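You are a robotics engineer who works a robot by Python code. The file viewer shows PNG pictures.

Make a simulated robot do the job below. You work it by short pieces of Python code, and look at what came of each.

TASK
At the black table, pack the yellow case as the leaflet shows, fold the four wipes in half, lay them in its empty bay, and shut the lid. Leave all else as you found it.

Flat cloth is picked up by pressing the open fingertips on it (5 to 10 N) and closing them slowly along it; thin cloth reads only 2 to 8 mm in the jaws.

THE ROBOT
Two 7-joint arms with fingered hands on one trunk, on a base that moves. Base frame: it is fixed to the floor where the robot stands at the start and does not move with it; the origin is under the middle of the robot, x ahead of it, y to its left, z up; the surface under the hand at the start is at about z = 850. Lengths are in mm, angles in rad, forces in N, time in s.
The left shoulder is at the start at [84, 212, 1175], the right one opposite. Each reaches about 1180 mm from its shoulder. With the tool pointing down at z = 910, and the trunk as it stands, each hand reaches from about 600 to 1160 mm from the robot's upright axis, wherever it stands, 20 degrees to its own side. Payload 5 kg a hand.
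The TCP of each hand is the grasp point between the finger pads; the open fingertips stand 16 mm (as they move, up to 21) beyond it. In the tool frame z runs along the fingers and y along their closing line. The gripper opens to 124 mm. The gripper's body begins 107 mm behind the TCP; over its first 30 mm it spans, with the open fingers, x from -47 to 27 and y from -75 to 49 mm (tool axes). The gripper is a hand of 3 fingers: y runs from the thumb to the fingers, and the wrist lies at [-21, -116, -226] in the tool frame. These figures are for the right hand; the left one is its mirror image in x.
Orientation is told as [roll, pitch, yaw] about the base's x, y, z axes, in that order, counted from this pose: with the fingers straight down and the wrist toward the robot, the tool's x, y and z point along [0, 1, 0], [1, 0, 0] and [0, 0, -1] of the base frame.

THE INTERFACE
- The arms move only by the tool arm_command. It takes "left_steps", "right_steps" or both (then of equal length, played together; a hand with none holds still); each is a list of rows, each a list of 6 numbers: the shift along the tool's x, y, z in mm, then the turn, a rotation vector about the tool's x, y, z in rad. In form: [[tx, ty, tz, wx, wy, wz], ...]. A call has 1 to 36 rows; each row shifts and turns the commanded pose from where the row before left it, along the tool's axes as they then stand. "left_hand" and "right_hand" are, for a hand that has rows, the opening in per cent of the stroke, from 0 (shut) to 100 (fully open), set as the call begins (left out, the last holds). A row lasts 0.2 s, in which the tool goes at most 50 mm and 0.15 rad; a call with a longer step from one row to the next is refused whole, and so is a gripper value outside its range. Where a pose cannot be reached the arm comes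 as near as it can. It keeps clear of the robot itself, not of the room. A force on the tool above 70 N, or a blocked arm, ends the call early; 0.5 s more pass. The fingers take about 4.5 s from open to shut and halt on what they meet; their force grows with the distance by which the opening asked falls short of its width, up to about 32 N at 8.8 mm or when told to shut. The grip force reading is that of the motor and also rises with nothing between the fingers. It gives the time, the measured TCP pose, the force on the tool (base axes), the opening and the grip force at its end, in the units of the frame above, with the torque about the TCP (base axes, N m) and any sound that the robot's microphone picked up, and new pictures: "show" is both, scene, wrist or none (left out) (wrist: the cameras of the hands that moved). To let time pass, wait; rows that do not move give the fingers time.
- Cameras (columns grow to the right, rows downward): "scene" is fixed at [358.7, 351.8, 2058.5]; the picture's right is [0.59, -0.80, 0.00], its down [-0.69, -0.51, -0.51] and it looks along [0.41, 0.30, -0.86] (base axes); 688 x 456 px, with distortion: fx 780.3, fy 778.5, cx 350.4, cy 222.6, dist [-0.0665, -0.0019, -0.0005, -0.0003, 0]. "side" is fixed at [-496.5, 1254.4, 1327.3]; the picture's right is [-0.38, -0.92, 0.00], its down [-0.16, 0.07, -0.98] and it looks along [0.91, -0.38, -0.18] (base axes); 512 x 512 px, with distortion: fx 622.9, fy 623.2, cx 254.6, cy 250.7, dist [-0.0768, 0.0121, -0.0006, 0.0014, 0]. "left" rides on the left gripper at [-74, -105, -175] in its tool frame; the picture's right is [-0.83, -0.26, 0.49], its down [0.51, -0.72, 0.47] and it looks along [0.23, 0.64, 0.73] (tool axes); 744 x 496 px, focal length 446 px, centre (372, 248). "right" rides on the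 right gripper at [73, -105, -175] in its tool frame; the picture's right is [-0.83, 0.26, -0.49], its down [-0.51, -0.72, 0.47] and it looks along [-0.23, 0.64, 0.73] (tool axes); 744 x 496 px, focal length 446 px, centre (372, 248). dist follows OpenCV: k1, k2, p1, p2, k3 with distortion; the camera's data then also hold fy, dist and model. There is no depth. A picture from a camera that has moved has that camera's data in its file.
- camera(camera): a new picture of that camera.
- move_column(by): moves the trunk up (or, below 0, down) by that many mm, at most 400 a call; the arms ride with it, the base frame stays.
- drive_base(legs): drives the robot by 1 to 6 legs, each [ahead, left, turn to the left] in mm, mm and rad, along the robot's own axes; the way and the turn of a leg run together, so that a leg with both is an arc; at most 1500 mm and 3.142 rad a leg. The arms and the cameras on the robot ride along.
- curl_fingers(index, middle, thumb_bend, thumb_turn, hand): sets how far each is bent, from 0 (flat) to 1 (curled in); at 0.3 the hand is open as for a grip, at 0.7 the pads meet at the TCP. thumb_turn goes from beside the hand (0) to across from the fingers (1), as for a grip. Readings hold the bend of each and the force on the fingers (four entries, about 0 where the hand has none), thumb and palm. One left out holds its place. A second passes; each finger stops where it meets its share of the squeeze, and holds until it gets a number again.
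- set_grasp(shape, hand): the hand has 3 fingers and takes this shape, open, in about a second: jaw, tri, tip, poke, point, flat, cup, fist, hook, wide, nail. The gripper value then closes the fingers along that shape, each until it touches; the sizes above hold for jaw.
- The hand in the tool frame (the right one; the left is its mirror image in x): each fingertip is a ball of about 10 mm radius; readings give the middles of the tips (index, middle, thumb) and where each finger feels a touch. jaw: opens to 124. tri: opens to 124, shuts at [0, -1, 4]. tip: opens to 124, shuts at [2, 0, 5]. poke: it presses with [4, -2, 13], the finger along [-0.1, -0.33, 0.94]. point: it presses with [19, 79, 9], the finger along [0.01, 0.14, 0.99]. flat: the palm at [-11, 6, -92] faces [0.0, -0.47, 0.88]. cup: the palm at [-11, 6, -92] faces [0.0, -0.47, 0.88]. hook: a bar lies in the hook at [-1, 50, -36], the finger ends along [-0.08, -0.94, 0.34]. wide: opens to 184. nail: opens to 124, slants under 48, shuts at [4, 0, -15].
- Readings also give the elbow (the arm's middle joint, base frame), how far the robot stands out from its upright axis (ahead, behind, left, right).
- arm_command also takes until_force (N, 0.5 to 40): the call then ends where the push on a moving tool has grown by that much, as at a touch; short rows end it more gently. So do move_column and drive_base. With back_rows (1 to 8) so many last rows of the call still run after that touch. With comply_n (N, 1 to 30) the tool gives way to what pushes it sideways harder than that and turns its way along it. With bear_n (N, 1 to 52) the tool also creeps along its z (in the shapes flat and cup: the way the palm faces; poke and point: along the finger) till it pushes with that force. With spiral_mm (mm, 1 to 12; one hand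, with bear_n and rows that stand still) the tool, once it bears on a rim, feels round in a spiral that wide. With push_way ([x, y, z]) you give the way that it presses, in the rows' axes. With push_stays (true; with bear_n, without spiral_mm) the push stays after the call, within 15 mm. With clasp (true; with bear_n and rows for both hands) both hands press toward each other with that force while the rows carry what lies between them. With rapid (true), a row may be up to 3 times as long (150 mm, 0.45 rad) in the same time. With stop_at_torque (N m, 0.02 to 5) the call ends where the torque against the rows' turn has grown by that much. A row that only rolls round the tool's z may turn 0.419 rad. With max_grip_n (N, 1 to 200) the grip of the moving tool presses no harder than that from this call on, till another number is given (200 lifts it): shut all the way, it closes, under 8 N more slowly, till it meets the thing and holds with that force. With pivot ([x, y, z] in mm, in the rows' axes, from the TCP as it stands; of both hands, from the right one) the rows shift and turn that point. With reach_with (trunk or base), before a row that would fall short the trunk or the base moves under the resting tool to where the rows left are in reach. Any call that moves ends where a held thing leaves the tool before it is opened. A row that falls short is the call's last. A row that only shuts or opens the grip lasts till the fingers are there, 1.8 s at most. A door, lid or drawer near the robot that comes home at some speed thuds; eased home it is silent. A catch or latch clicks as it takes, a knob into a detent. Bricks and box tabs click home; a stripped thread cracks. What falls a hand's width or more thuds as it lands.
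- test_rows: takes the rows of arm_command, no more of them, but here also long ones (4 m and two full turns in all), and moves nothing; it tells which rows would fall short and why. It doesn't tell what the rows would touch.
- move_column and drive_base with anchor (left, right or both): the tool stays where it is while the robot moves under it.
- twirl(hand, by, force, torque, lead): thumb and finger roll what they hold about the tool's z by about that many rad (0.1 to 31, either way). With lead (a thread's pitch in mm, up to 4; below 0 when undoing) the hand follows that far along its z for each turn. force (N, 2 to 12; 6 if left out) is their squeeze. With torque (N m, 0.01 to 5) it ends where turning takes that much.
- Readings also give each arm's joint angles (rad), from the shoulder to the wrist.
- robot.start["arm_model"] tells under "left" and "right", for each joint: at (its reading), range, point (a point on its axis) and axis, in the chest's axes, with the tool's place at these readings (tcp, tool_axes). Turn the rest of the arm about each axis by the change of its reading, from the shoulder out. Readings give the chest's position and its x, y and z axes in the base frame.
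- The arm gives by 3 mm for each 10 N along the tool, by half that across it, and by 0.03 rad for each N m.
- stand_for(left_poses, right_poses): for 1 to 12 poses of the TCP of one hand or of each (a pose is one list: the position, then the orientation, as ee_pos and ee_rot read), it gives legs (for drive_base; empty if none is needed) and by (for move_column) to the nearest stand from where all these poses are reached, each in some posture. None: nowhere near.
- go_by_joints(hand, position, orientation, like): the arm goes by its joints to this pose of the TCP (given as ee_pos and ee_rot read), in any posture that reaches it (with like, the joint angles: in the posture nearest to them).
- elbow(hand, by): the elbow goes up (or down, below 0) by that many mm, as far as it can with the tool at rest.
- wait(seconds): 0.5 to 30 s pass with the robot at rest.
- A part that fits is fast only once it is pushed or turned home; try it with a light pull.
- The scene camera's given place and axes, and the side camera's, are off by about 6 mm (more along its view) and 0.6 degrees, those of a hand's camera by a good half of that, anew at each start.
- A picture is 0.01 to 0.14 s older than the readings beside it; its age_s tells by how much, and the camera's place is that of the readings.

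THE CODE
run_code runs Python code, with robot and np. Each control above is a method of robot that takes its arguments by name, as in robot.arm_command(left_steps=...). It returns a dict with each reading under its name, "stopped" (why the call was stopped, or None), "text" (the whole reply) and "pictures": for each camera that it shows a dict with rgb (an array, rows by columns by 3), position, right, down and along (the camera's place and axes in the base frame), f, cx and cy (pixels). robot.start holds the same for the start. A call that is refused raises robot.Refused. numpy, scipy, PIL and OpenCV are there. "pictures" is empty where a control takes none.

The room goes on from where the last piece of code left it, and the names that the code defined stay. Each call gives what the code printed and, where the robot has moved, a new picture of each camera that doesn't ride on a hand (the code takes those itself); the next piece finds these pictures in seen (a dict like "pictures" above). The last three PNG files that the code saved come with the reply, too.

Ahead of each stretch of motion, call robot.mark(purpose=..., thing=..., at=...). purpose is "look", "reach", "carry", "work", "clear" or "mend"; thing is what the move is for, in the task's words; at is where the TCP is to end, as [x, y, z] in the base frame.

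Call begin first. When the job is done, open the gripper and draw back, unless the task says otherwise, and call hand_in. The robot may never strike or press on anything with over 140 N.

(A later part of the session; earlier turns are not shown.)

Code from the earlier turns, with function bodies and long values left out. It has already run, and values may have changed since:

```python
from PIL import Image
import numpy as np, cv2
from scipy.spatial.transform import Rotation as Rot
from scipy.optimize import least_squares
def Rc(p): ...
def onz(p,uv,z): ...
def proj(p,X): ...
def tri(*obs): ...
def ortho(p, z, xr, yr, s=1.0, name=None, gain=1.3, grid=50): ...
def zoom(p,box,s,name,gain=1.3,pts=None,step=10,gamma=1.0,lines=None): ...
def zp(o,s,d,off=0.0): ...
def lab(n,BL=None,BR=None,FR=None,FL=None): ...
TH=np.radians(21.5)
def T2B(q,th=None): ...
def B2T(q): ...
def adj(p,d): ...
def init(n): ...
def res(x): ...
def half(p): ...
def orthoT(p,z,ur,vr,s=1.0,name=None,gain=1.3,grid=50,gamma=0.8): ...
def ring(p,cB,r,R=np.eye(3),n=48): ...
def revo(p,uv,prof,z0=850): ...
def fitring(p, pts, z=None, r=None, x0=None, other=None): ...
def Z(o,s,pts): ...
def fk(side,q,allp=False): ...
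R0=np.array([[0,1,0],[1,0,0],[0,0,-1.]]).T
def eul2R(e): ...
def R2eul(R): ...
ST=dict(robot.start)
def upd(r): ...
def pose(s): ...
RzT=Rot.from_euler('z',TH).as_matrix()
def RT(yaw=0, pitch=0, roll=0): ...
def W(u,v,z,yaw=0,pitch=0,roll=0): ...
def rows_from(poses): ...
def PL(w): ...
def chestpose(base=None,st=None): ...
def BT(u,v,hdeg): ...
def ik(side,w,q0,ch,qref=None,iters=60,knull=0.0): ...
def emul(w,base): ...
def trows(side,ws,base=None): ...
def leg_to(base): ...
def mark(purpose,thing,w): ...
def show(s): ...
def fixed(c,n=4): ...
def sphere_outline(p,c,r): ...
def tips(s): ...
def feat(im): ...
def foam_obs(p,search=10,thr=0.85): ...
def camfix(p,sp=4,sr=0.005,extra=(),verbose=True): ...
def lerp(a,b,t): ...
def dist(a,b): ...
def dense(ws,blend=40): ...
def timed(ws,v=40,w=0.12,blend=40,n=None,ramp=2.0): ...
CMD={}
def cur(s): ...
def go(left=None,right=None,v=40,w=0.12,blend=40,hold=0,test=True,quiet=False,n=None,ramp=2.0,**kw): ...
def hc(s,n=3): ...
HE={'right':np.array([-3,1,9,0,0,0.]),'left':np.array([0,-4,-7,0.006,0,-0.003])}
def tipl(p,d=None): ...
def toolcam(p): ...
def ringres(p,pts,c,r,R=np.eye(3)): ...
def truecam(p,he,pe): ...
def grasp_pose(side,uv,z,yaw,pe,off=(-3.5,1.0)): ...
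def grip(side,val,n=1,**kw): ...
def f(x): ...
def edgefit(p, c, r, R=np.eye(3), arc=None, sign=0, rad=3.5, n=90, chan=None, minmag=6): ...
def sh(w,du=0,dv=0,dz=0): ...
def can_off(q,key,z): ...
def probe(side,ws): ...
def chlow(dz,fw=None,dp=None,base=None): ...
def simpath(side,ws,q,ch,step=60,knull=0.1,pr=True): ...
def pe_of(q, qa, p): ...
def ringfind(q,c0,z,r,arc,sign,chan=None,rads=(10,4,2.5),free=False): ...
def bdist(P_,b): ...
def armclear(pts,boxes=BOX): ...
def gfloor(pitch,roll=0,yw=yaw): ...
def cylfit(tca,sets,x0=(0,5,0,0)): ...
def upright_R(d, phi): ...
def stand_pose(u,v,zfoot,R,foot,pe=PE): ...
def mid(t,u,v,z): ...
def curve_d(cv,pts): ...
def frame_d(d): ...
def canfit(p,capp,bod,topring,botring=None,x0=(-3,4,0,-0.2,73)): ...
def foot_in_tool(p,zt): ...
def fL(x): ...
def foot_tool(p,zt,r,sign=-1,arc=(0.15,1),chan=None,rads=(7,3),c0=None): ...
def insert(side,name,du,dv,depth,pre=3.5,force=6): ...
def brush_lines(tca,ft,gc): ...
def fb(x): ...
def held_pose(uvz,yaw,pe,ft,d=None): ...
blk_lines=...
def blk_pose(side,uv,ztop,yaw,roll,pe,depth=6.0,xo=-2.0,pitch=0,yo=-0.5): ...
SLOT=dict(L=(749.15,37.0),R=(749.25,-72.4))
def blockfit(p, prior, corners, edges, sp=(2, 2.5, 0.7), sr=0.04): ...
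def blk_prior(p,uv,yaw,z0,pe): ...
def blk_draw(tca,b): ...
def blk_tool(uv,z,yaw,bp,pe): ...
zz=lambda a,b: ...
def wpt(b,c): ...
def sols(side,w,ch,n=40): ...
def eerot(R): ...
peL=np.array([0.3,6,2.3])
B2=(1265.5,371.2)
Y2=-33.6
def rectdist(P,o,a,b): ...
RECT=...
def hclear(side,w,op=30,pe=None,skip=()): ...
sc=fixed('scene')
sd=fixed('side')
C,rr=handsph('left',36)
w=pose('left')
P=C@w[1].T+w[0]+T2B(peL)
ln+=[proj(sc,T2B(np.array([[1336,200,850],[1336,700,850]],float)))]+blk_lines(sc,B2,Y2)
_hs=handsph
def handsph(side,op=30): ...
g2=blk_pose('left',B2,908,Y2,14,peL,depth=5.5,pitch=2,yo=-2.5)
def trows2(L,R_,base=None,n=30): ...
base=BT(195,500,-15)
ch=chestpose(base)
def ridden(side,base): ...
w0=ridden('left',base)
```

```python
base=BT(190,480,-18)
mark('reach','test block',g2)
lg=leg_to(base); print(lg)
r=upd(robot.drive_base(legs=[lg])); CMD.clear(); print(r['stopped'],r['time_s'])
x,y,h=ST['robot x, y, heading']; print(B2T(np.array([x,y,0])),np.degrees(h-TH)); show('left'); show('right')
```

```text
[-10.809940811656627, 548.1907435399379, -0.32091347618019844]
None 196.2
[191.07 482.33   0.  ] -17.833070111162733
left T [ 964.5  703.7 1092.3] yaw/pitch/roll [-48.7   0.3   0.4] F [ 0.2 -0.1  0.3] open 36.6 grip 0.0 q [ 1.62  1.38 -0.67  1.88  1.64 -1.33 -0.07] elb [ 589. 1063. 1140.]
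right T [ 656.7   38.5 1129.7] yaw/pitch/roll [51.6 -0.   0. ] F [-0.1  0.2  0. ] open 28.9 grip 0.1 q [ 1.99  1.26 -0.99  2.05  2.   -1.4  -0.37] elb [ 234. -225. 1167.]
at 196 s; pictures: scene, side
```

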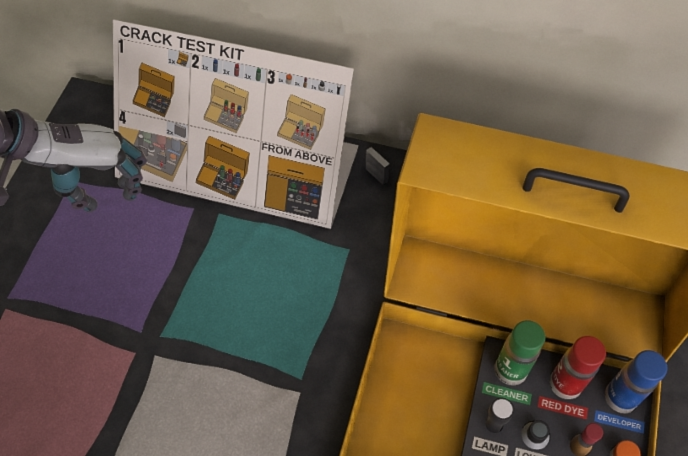

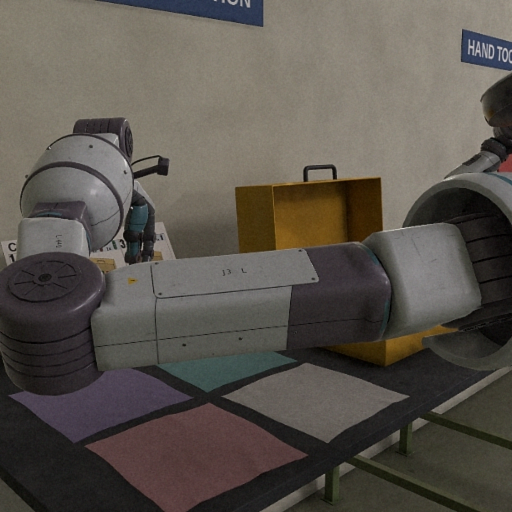

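```python
sc0=fixed('scene',6); sd0=fixed('side',6)
pL=hc('left',3); pR=hc('right',3)
qL=truecam(pL,HE['left'],np.r_[T2B(peL),0,0,0])
WIPE={'teal':[(846.5,388.8),(854.9,638.2),(1105.7,627.6),(1098.6,377.2)],'white':[(569,386.8),(565.7,634.6),(820.5,634.7),(825.5,384.7)],'purple':[(852,673),(848,922),(1100,925),(1104.7,675)],'pink':[(562,684.5),(575,934),(828.5,916.5),(815,666.5)]}
def scenelines(q):
    ln=[]
    for k,(o,a,b) in RECT.items():
        if k in('leaflet','lidL','wallL','wallF'):
            P_=np.array([o,np.add(o,a),np.add(o,a)+b,np.add(o,b),o],float)
            for i in range(4):
                S_=T2B(P_[i]+np.linspace(0,1,20)[:,None]*(P_[i+1]-P_[i])); S_=S_[(S_-q['position'])@q['along']>60]
                if len(S_)>1: ln.append(np.clip(proj(q,S_),-3000,3000))
    for k,c in WIPE.items():
        S_=T2B(np.array([(*a,851) for a in c+c[:1]],float))
        if ((S_-q['position'])@q['along']>60).all(): ln.append(np.clip(proj(q,S_),-3000,3000))
    return ln
zoom(pL,(0,0,744,496),1.6,'a.png',gain=1.4,gamma=0.8,lines=scenelines(qL)+blk_lines(qL,B2,Y2),step=0)
orthoT(sc0,851,(620,1150),(330,980),1.6,'b.png')
qa=adj(pR,HE['right']); qf=camfix(qa)
if qf is not None: print('pe right',pe_of(qf,qa,pR))
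zoom(pR,(0,0,744,496),1.6,'c.png',gain=1.4,gamma=0.8,lines=scenelines(qf if qf is not None else qa),step=0)
```

```text
camfix ['lam', 'bru', 'tes', 'tes'] rms px 0.23 d cam [-2.3 -2.   4.2] [ 0.32 -0.2   0.03] shift T [ 0.7  3.9 -3.3]
pe right [ 0.3   5.27 -3.3 ]
at 196 s; pictures: a.png, b.png, c.png
```

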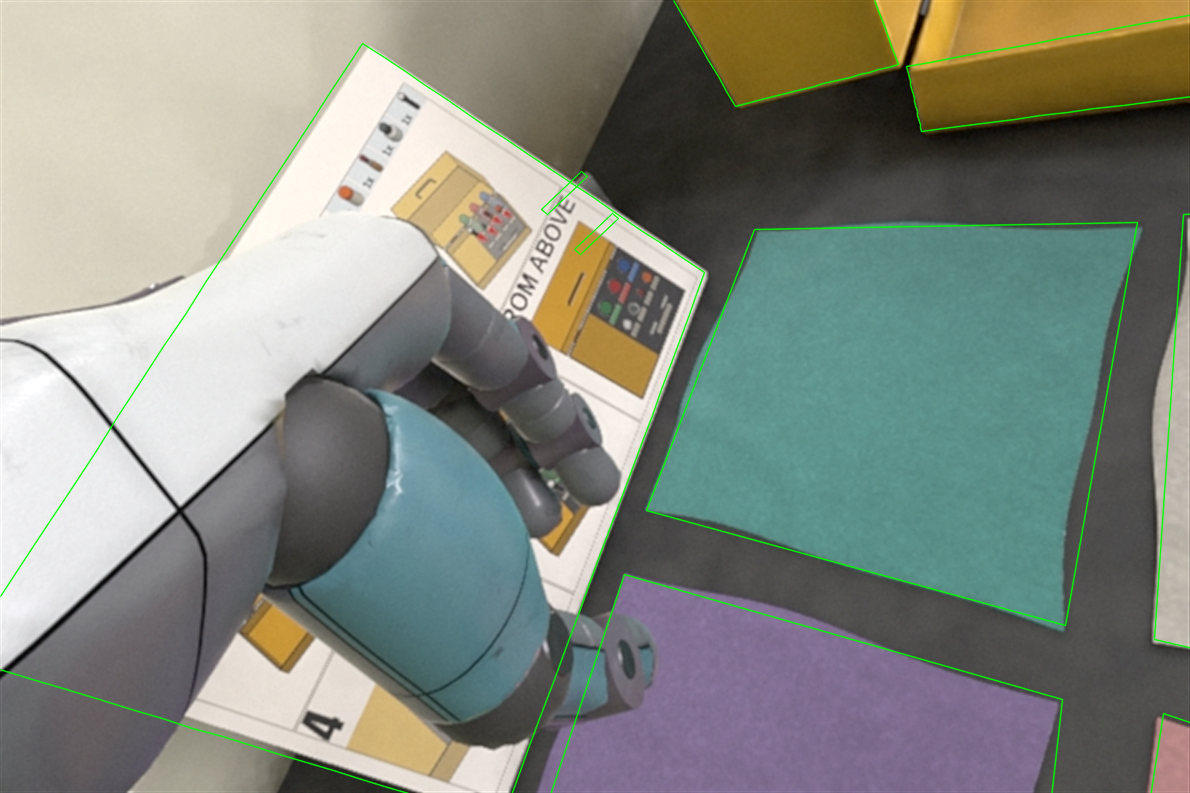

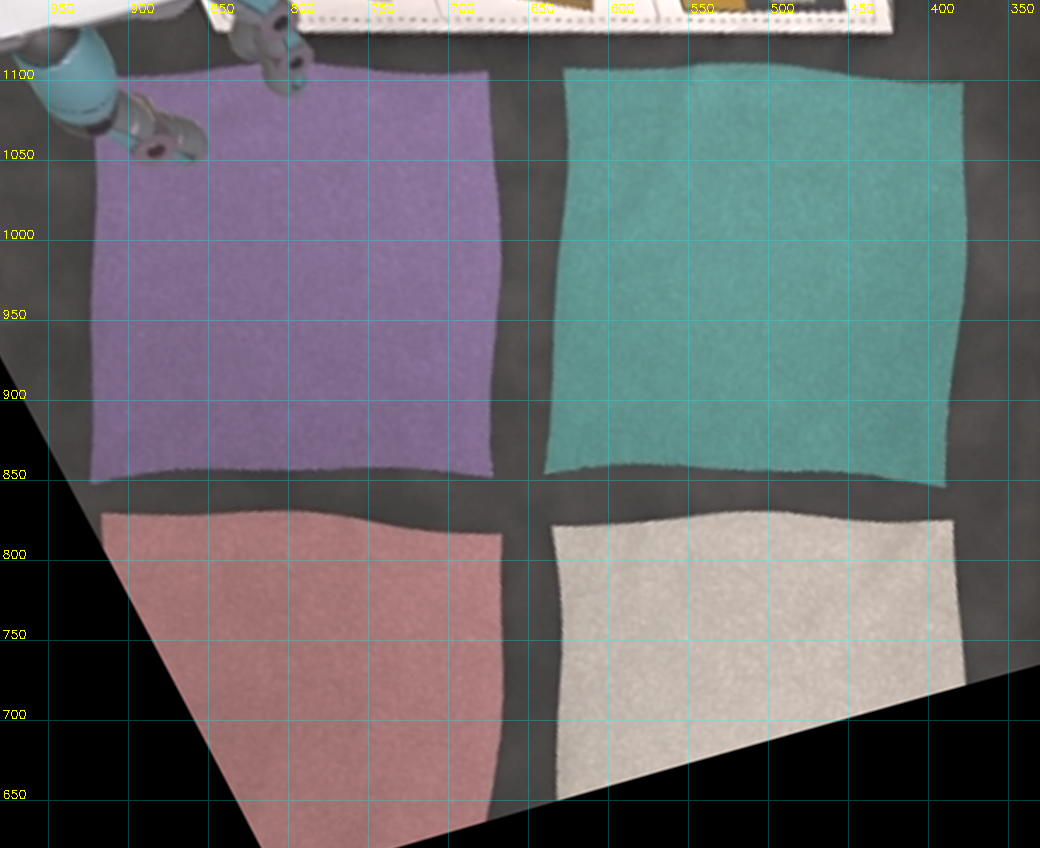

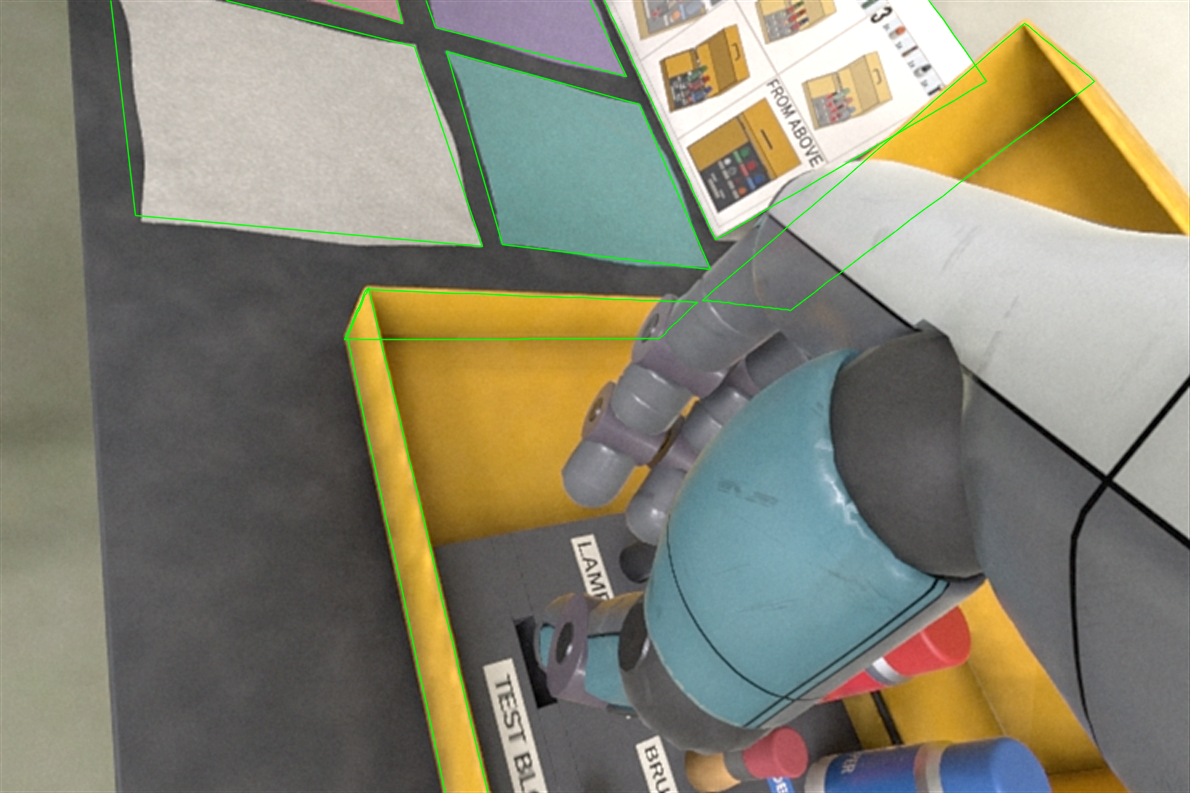

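```python
g2=blk_pose('left',B2,908,Y2,15.5,peL,depth=7,pitch=2,yo=-2.5)
pre=sh(g2,-4,0,55)
path=[W(1130,430,1085,-38,1,10),sh(g2,-25,4,130),pre]
ps=timed([cur('left')]+path,45,0.12,50)
print(len(ps),min(hclear('left',w)[0] for w in ps)); print([hclear('left',w)[0][:2] for w in ps])
rw=W(630,-240,1130,55)
mark('reach','test block',pre)
r=go(left=path,right=[rw],v=45,blend=50,left_hand=27)
pL=hc('left',4); qL=truecam(pL,HE['left'],np.r_[T2B(peL),0,0,0])
zoom(pL,(0,0,744,496),1.6,'a.png',gain=1.4,gamma=0.8,lines=scenelines(qL)+blk_lines(qL,B2,Y2),step=0)
c=proj(qL,T2B([*B2,890]))[0].round().astype(int); print(c)
zoom(pL,(c[0]-70,c[1]-70,c[0]+70,c[1]+70),6,'b.png',gain=1.8,gamma=0.7,lines=blk_lines(qL,B2,Y2))
```

```text
15 (15, 'leaflet', 15)
[(221, 'leaflet'), (214, 'leaflet'), (198, 'leaflet'), (178, 'leaflet'), (158, 'leaflet'), (138, 'leaflet'), (118, 'leaflet'), (99, 'leaflet'), (75, 'leaflet'), (43, 'leaflet'), (17, 'leaflet'), (21, 'leaflet'), (17, 'leaflet'), (17, 'leaflet'), (15, 'leaflet')]
  > left joints allow a turn about the tool's z of: [0.873, -1.571]
  > right joints allow a turn about the tool's z of: [2.443, -0.524]
left T [1262.5  362.7  953.4] yaw/pitch/roll [-33.6   2.   15.5] F [-0.1 -0.2  0.3] open 32.6 grip 0.0 q [ 1.89  0.43 -1.04  1.    0.79 -1.18  0.13] elb [ 809.  681. 1084.]
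right T [ 630.1 -239.4 1130.2] yaw/pitch/roll [54.7  0.2  0. ] F [0.1 0.4 0.1] open 28.9 grip 0.1 q [ 1.98  1.34 -0.99  1.47  2.08 -1.7  -1.  ] elb [ 197. -226. 1170.]
[441 374]
at 199 s; pictures: scene, side, a.png, b.png
```

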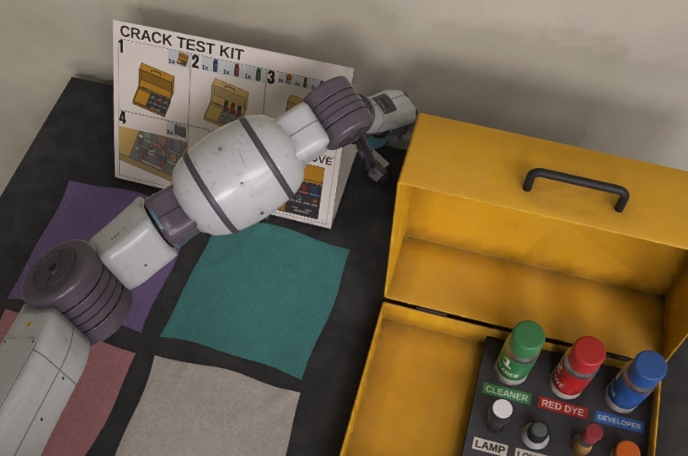

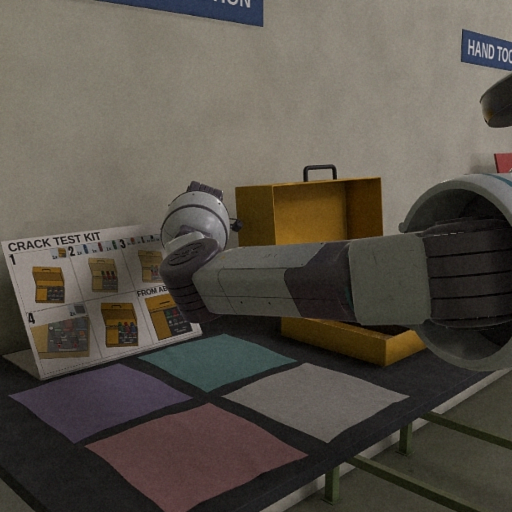

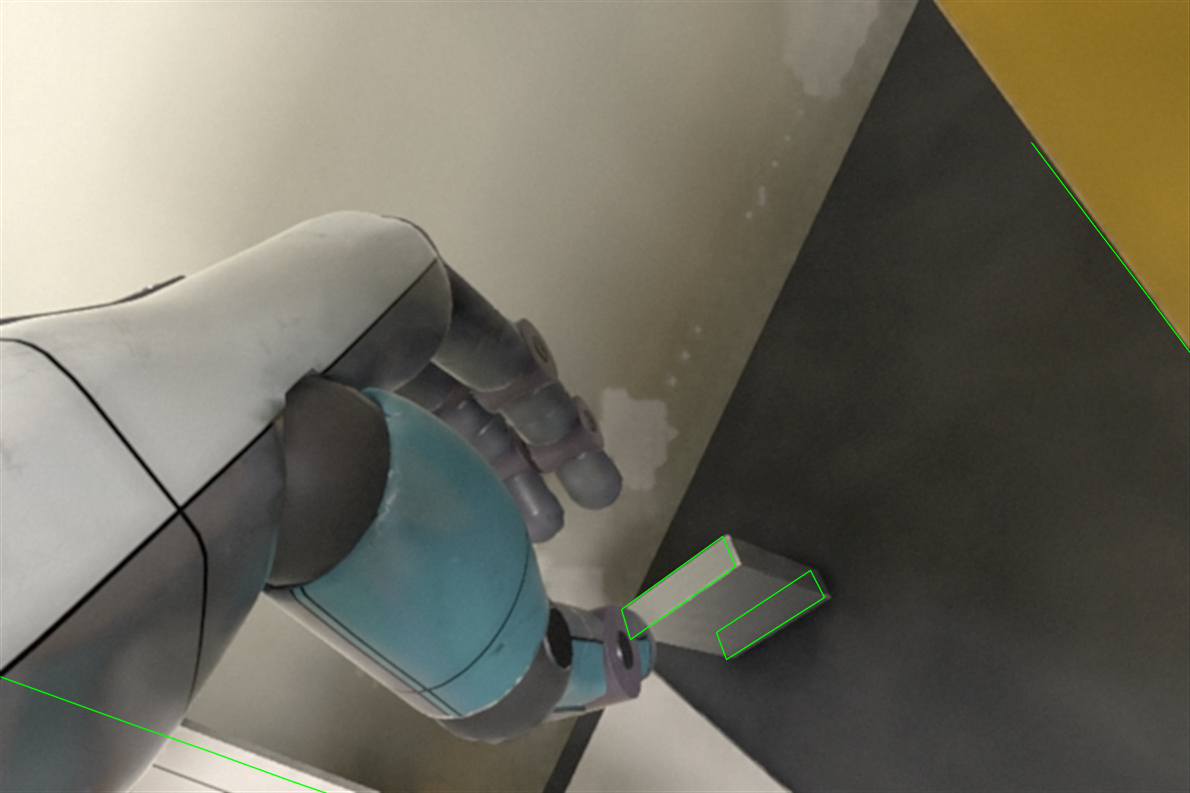

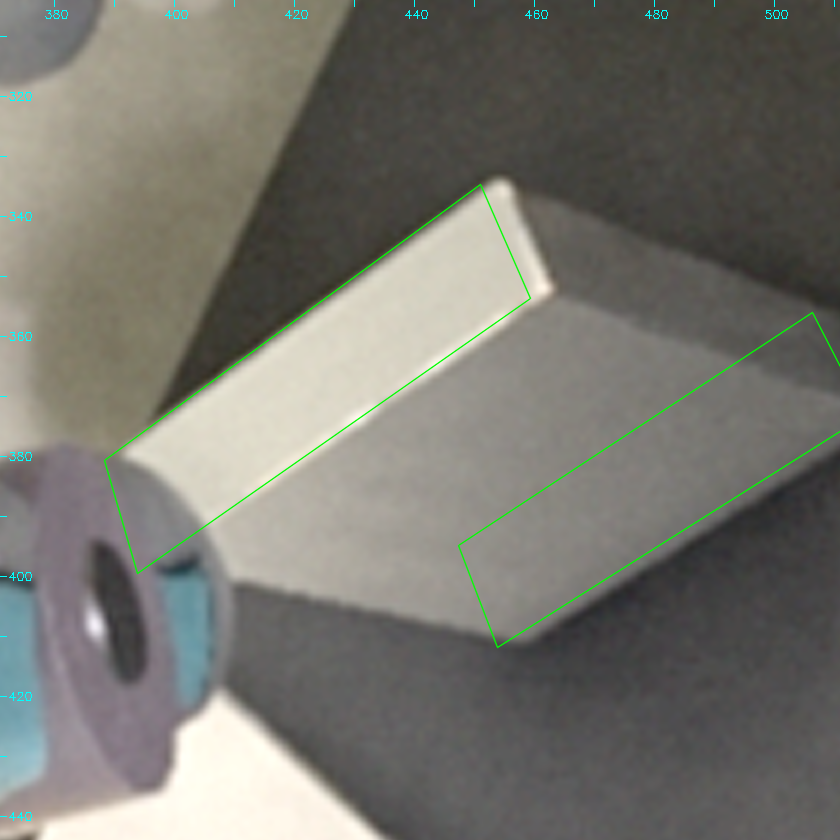

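```python
zz=lambda a,b:np.array(Z((371,304),6,[(a,b)])[0])
obs=[((-25,6,58),zz(503,176)),((-25,-6,58),zz(554,291)),((25,-6,0),zz(524,641)),((-25,-6,0),np.array([518.3,373.1]))]
def bw(x,c):
    ya=np.radians(x[3]); ex=np.array([-np.sin(ya),np.cos(ya),0]); ey=np.array([np.cos(ya),np.sin(ya),0])
    return T2B(np.array(x[:3])+ex*c[0]+ey*c[1]+[0,0,c[2]])
def fres(x):
    r=[(proj(qL,bw(x,c))[0]-uv)/0.6 for c,uv in obs]
    for (c1,c2),uv in [(((25,6,58),(-25,6,58)),zz(130,450)),(((25,-6,0),(25,-6,58)),zz(240,580))]:
        a,b=proj(qL,[bw(x,c1),bw(x,c2)]); e=(b-a)/np.linalg.norm(b-a); r.append([(e[0]*(uv[1]-a[1])-e[1]*(uv[0]-a[0]))/0.5])
    return np.r_[np.concatenate(r),(x[2]-850)/3]
s=least_squares(fres,[*B2,850,Y2]); print(s.x,s.fun.round(1))
g2=blk_pose('left',s.x[:2],s.x[2]+58,s.x[3],15.5,peL,depth=7,pitch=2,yo=-1.5); print(B2T(g2[0]))
print(hclear('left',g2,32,pe=peL+np.r_[B2,850]-s.x[:3]))
```

```text
[1264.77  369.75  848.12  -33.69] [ 0.6  0.6  0.3  0.2 -1.9 -0.2  0.6 -1.7 -0.1  0.6 -0.6]
[1264.64  361.31  896.33]
[(13, 'leaflet', 19), (14, 'wall', 9), (25, 'lidL', 24)]
at 199 s; pictures: none, as the robot has not moved
```

```python
peB=peL+np.r_[B2,850]-s.x[:3]; B2f=s.x.copy()
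mark('reach','test block',g2)
r=go(left=[sh(g2,0,0,25),g2],v=16,blend=10,until_force=5)
if r['stopped'] is None:
    p0=hc('left',2)
    grip('left',0,max_grip_n=18)
    p1=hc('left',3)
    zoom(p1,(320,250,520,420),5,'a.png',gain=1.8,gamma=0.7,lines=blk_lines(truecam(p1,HE['left'],np.r_[T2B(peB),0,0,0]),B2,B2f[3]))
```

```text
> left joints allow a turn about the tool's z of: [0.873, -1.571]
left T [1265.   362.3  895.7] yaw/pitch/roll [-33.6   2.   15.5] F [ 0.1 -0.2  0.2] open 32.6 grip 0.1 q [ 1.84  0.42 -1.06  0.98  0.76 -1.1   0.15] elb [ 803.  680. 1060.]
left T [1265.   362.2  895.3] yaw/pitch/roll [-33.6   2.   15.5] F [-0.  -0.3  0.1] open 7.0 grip 17.5 q [ 1.84  0.42 -1.06  0.98  0.76 -1.1   0.15] elb [ 803.  680. 1060.]
  tips [[-7.9, 12.2, 5.0], [15.9, 12.9, 4.0], [0.2, -13.8, 2.7]] ff [11.0, 5.3, 0.0, 0.0, 16.3, 0.0] {'left_mean force': [-0.03, -0.17, 0.27], 'left_touch': [[-8.1, 6.5, 5.4], [15.7, 5.6, 4.5], [0.5, -6.2, 4.0]], 'right_mean force': [0.06, 0.45, 0.08], "left joints allow a turn about the tool's z of": [0.873, -1.571]}
at 204 s; pictures: scene, side, a.png
```

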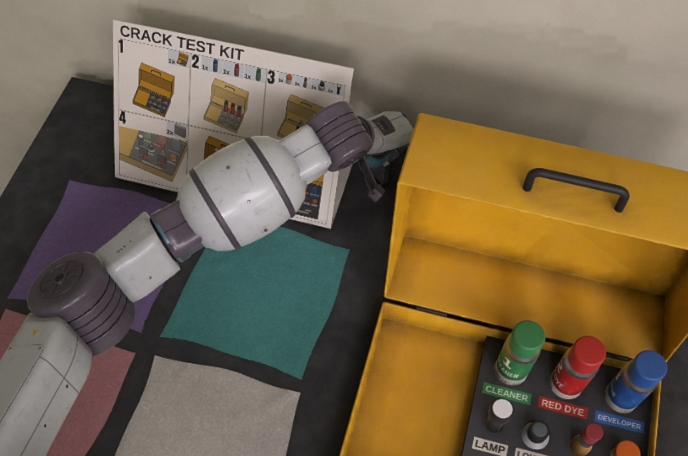

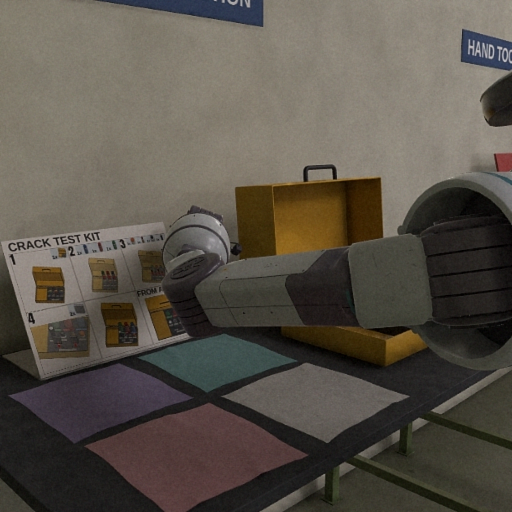

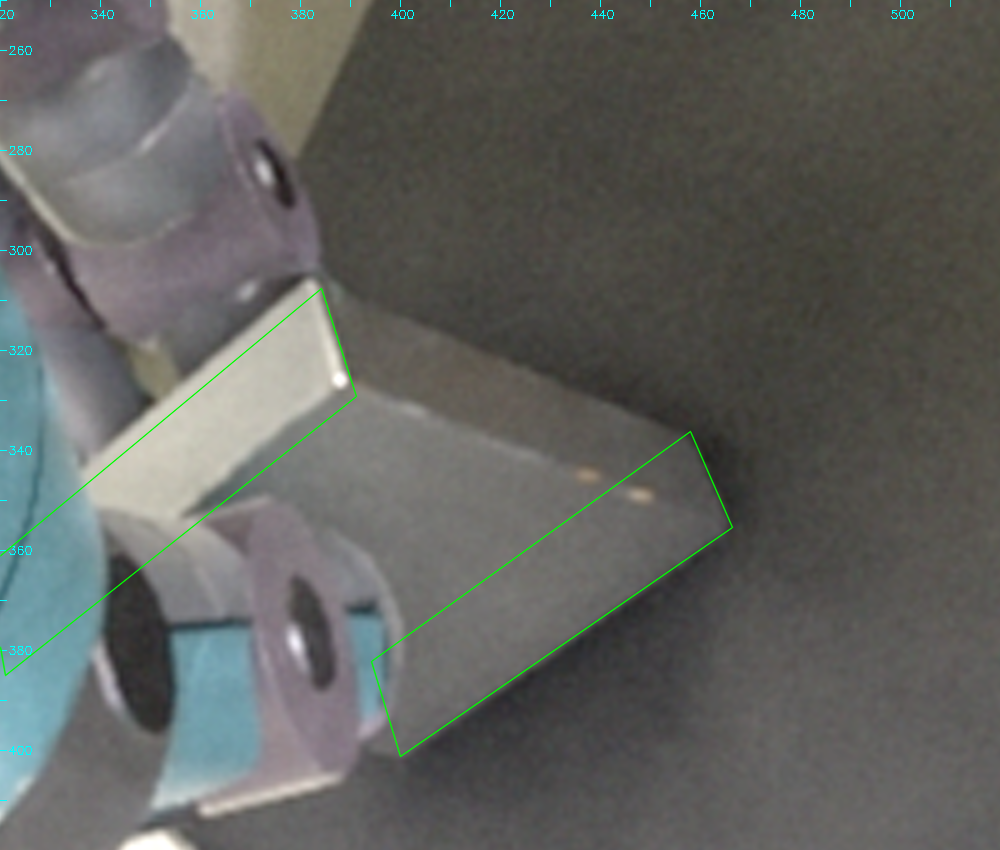

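```python
prior=blk_prior(p1,B2,B2f[3],850,peB)
zz=lambda a,b:np.array(Z((320,250),5,[(a,b)])[0])
corn=[((-25,6,-58),zz(311,274)),((-25,-6,-58),zz(347,385)),((-25,-6,0),zz(732,527)),((25,-6,0),zz(401,756))]
edg=[(((25,6,-58),(-25,6,-58)),zz(85,465)),(((25,-6,-58),(-25,-6,-58)),zz(185,512))]
bp,tca=blockfit(p1,prior,corn,edg,sp=(1.5,1.5,1),sr=0.04)
hov=blk_tool(SLOT['L'],900,0,bp,peL); print(B2T(hov[0]), Rot.from_matrix(RzT.T@hov[1]@R0.T).as_euler('ZXY',degrees=True))
c0=cur('left')
path=[sh(c0,0,0,60),sh(c0,-25,4,135),W(1130,430,1085,-36,1,12),W(930,420,1075,-32,1,10),W(820,290,1050,-22,1,12)]
ps=timed([c0]+path+[sh(hov,5,50,50),hov],40,0.12,50)
print([hclear('left',w,12,pe=peB)[0][:2] for w in ps])
ch=chestpose()
qq=np.array(ST['left_joint angles'])
qq,_=simpath('left',[c0]+path+[hov],qq,ch,knull=0)
for ref in [qq+np.array([-d,0,d,0,0,0,0]) for d in (0,0.3,0.6)]:
    q_,e,er,pts=ik('left',hov,ref,ch); print(q_.round(2),round(e,1),round(er,3),pts[3].round())
mark('carry','test block',blk_tool(SLOT['L'],858,0,bp,peL))
r=go(left=path,v=38,blend=50)
p=hc('left',2); zoom(p,(320,250,520,420),5,'a.png',gain=1.6,gamma=0.7,lines=blk_draw(tca,bp))
```

```text
blockfit d [-0.5  -0.3  -0.67] [ 1.57 -0.46  0.4 ] res [0.7 0.7 0.6 0.7 0.2 0.  0.4 0.4 1.  0.5]
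[749.09  30.09 946.53] [ 0.95 15.9  -3.6 ]
[(13, 'leaflet'), (16, 'leaflet'), (18, 'leaflet'), (20, 'leaflet'), (19, 'leaflet'), (17, 'leaflet'), (26, 'leaflet'), (57, 'leaflet'), (82, 'lidback'), (84, 'lidL'), (83, 'lidL'), (82, 'lidL'), (84, 'lidL'), (85, 'lidL'), (85, 'lidL'), (94, 'lidL'), (109, 'lidL'), (124, 'wallL'), (120, 'wallL'), (121, 'lamp'), (90, 'lamp'), (65, 'lamp'), (48, 'lamp'), (39, 'lamp'), (36, 'lamp'), (35, 'lamp')]
[1265.  361.  956.] [ 1.9   0.42 -1.05  0.99  0.79 -1.17  0.13] err 0 0.0 elb [ 809.  678. 1088.] wr [1140.  398. 1175.]
[1240.  365. 1031.] [ 1.96  0.46 -1.03  1.1   0.82 -1.29  0.15] err 0 0.0 elb [ 812.  695. 1116.] wr [1115.  402. 1250.]
[1130.  430. 1085.] [ 1.92  0.69 -0.94  1.52  0.95 -1.48  0.26] err 0 0.0 elb [ 789.  804. 1111.] wr [1018.  480. 1308.]
[ 930.  420. 1075.] [ 1.83  0.8  -0.91  2.07  0.97 -1.73  0.7 ] err 0 0.0 elb [ 766.  856. 1091.] wr [ 819.  468. 1299.]
[ 820.  290. 1050.] [ 1.94  0.49 -1.13  2.13  0.86 -2.01  1.16] err 1 0.0 elb [ 810.  707. 1107.] wr [ 699.  311. 1273.]
[749.  30. 947.] [ 2.13 -0.14 -1.6   1.49  0.97 -2.01  1.73] err 0 0.0 elb [ 750.  412. 1173.] wr [ 620.  -11. 1162.]
[ 2.13 -0.14 -1.6   1.49  0.97 -2.01  1.73] 0.0 0.0 [ 750.  412. 1174.]
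[ 2.13 -0.14 -1.6   1.49  0.97 -2.01  1.73] 0.0 0.0 [ 750.  412. 1174.]
[ 2.13 -0.14 -1.6   1.49  0.97 -2.01  1.73] 0.0 0.0 [ 750.  412. 1174.]
  > left_touch: [[-7.9, 5.9, 5.0], [15.8, 5.7, 4.2], [-0.1, -6.0, 4.6]]
  > left joints allow a turn about the tool's z of: [4.189, -2.094]
left T [ 820.2  289.9 1049.7] yaw/pitch/roll [-21.8   1.2  12. ] F [ 0.3 -0.  -0.8] open 7.0 grip 18.1 q [ 2.14  0.55 -1.35  2.13  1.   -1.85  1.29] elb [ 811.  732. 1187.]
at 208 s; pictures: scene, side, a.png
```

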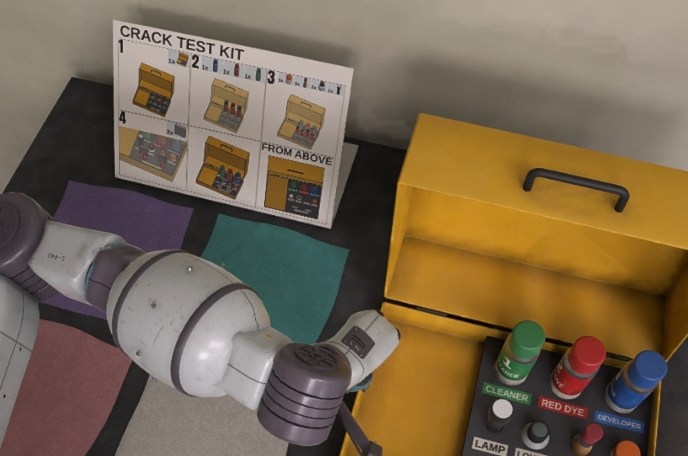

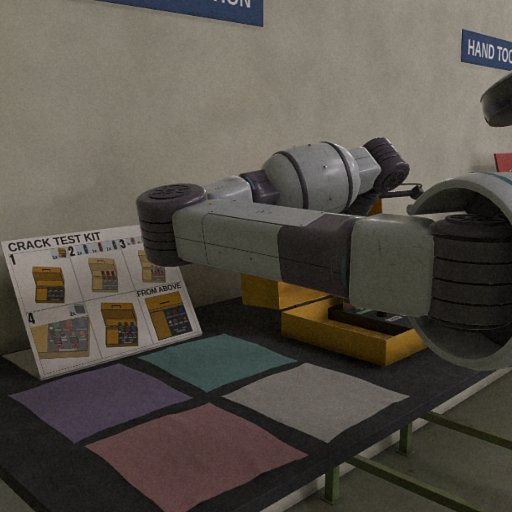

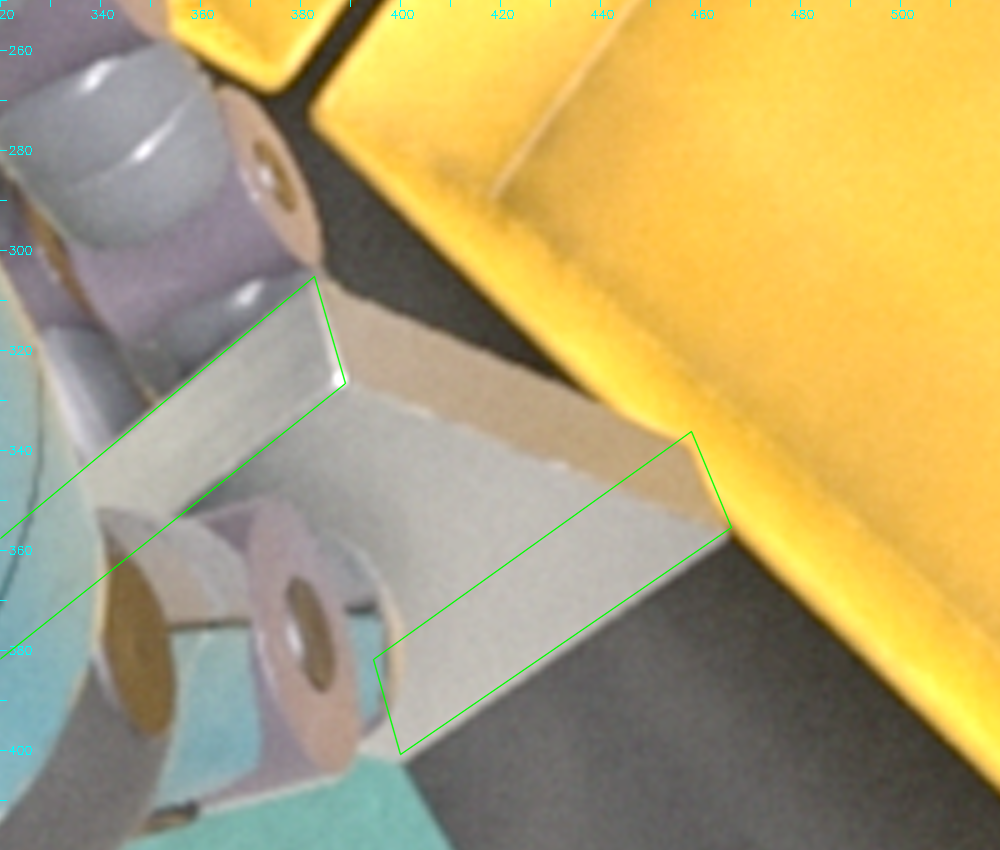

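```python
corn=[((-25,6,-58),zz(313,274)),((-25,-6,-58),zz(347,386)),((-25,-6,0),zz(733,538)),((25,-6,0),zz(405,764)),((-25,6,0),zz(690,441))]
bp,tca=blockfit(p,bp,corn,edg,sp=(1.5,1.5,1),sr=0.04)
hov=blk_tool(SLOT['L'],899,0,bp,peL); print(B2T(hov[0]))
r=go(left=[sh(hov,3,40,50),hov],v=36,blend=40)
p=hc('left',4); qa=adj(p,HE['left']); q=camfix(qa); pe=pe_of(q,qa,p); print(pe)
slot=[proj(q,T2B(np.array([[SLOT['L'][0]+a*6.95,SLOT['L'][1]+b*26.15,887.9] for a,b in [(1,1),(1,-1),(-1,-1),(-1,1),(1,1)]])))]
zoom(p,(350,280,510,430),6,'a.png',gain=1.6,gamma=0.7,lines=blk_draw(tca,bp)+slot)
Image.fromarray(p['rgb']).save('c.png')
t,R=p['tcp']; print('foot',wpt(bp,(0,0,0)),'top',wpt(bp,(0,0,-58)),'L',wpt(bp,(25,0,0)),'R',wpt(bp,(-25,0,0)))
```

```text
blockfit d [ 0.33 -0.89 -0.15] [0.93 0.17 0.13] res [0.5 1.  0.7 0.8 0.1 0.5 1.6 0.2 1.2 0.3 1.3 0.7]
[749.19  29.91 945.4 ]
  > left_touch: [[-7.9, 4.7, 4.1], [15.4, 6.8, 4.5], [0.4, -7.2, 4.8]]
  > left joints allow a turn about the tool's z of: [3.491, -0.698]
left T [749.3  30.6 945.4] yaw/pitch/roll [ 1.5  4.6 15.8] F [ 0.1 -0.  -0.7] open 7.0 grip 18.6 q [ 2.26 -0.16 -1.73  1.5   1.12 -1.89  1.82] elb [ 743.  408. 1229.]
camfix ['red', 'dev', 'lou', 'lou', 'bru', 'bru', 'pot', 'pot', 'tes', 'tes', 'tes'] rms px 0.15 d cam [-5.  -1.1  4.3] [-0.57 -0.24 -0.46] shift T [4.7 4.4 1.5]
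[2.96 5.92 1.35]
foot [751.94  37.69 898.05] top [751.86  37.63 956.05] L [751.89  62.69 898.07] R [751.99  12.69 898.02]
at 211 s; pictures: scene, side, a.png, c.png
```

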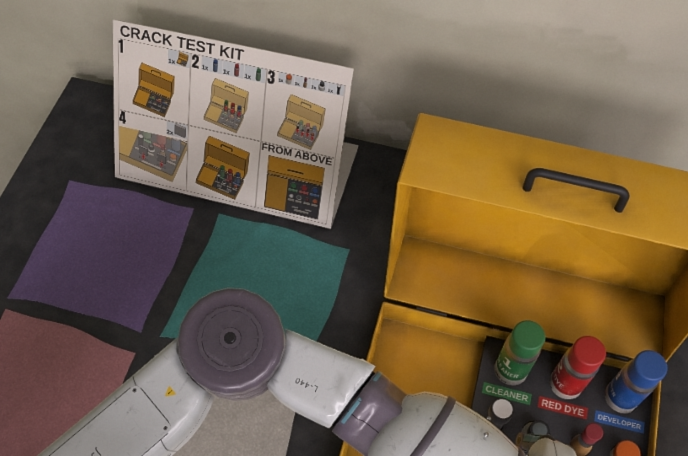

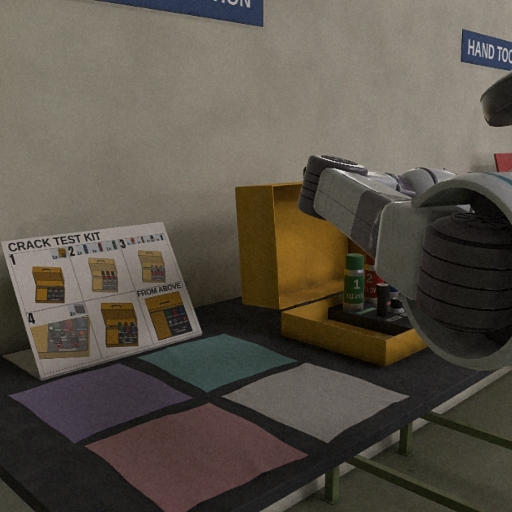

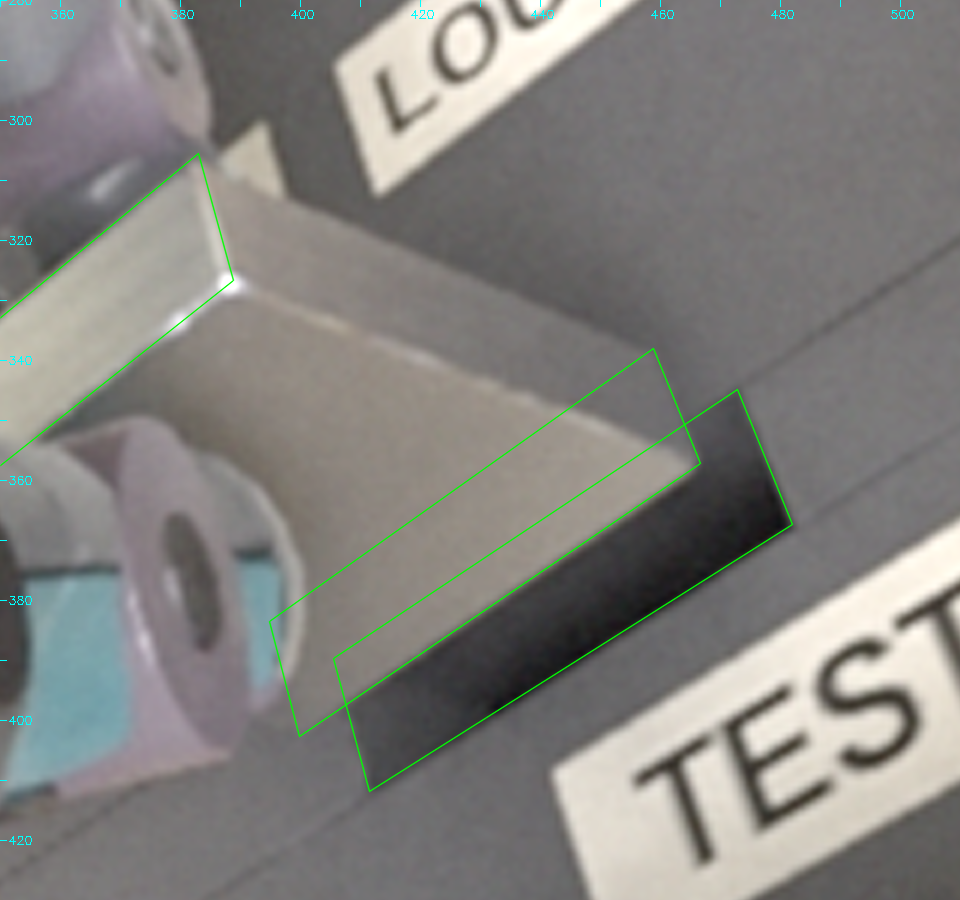

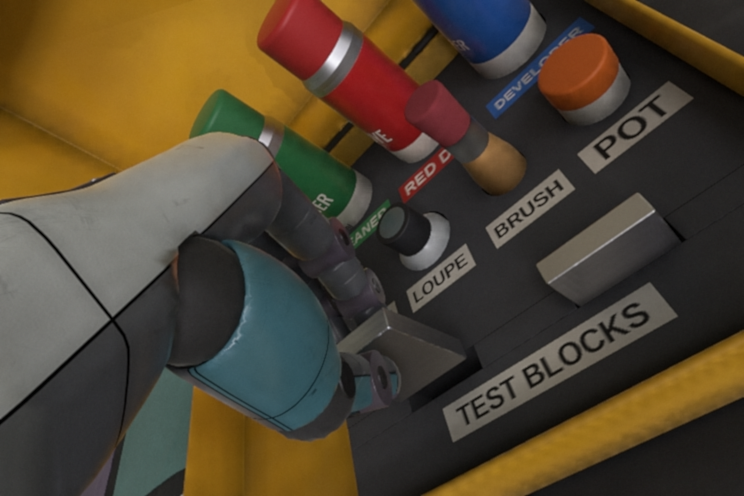

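```python
dd=insert('left','test block',-2.7,-0.5,40,pre=6,force=6)
t,R=pose('left'); print('foot',wpt(bp,(0,0,0)))
p=hc('left',2); Image.fromarray(p['rgb']).save('c.png')
```

```text
STOPPED: stopped in row 11 (left hand): the force on the tool changed by as much as was asked; the commanded pose now lies on the row's line, as far along as the tool got
  > left_touch: [[-8.3, 5.4, 4.3], [16.2, 5.6, 3.5], [0.2, -7.0, 4.0]]
  > left joints allow a turn about the tool's z of: [3.491, -0.698]
  > stopped in row 11 (left hand): the force on the tool changed by as much as was asked; the commanded pose now lies on the row's line, as far along as the tool got
left T [747.1  30.1 906.1] yaw/pitch/roll [ 1.4  4.7 15.6] F [ 0.1 -0.5  0.6] open 7.0 grip 17.8 q [ 2.17 -0.16 -1.72  1.5   1.03 -1.91  1.82] elb [ 747.  408. 1186.]
went down 39.3 of 40
foot [749.84  37.04 858.75]
at 214 s; pictures: scene, side, c.png
```

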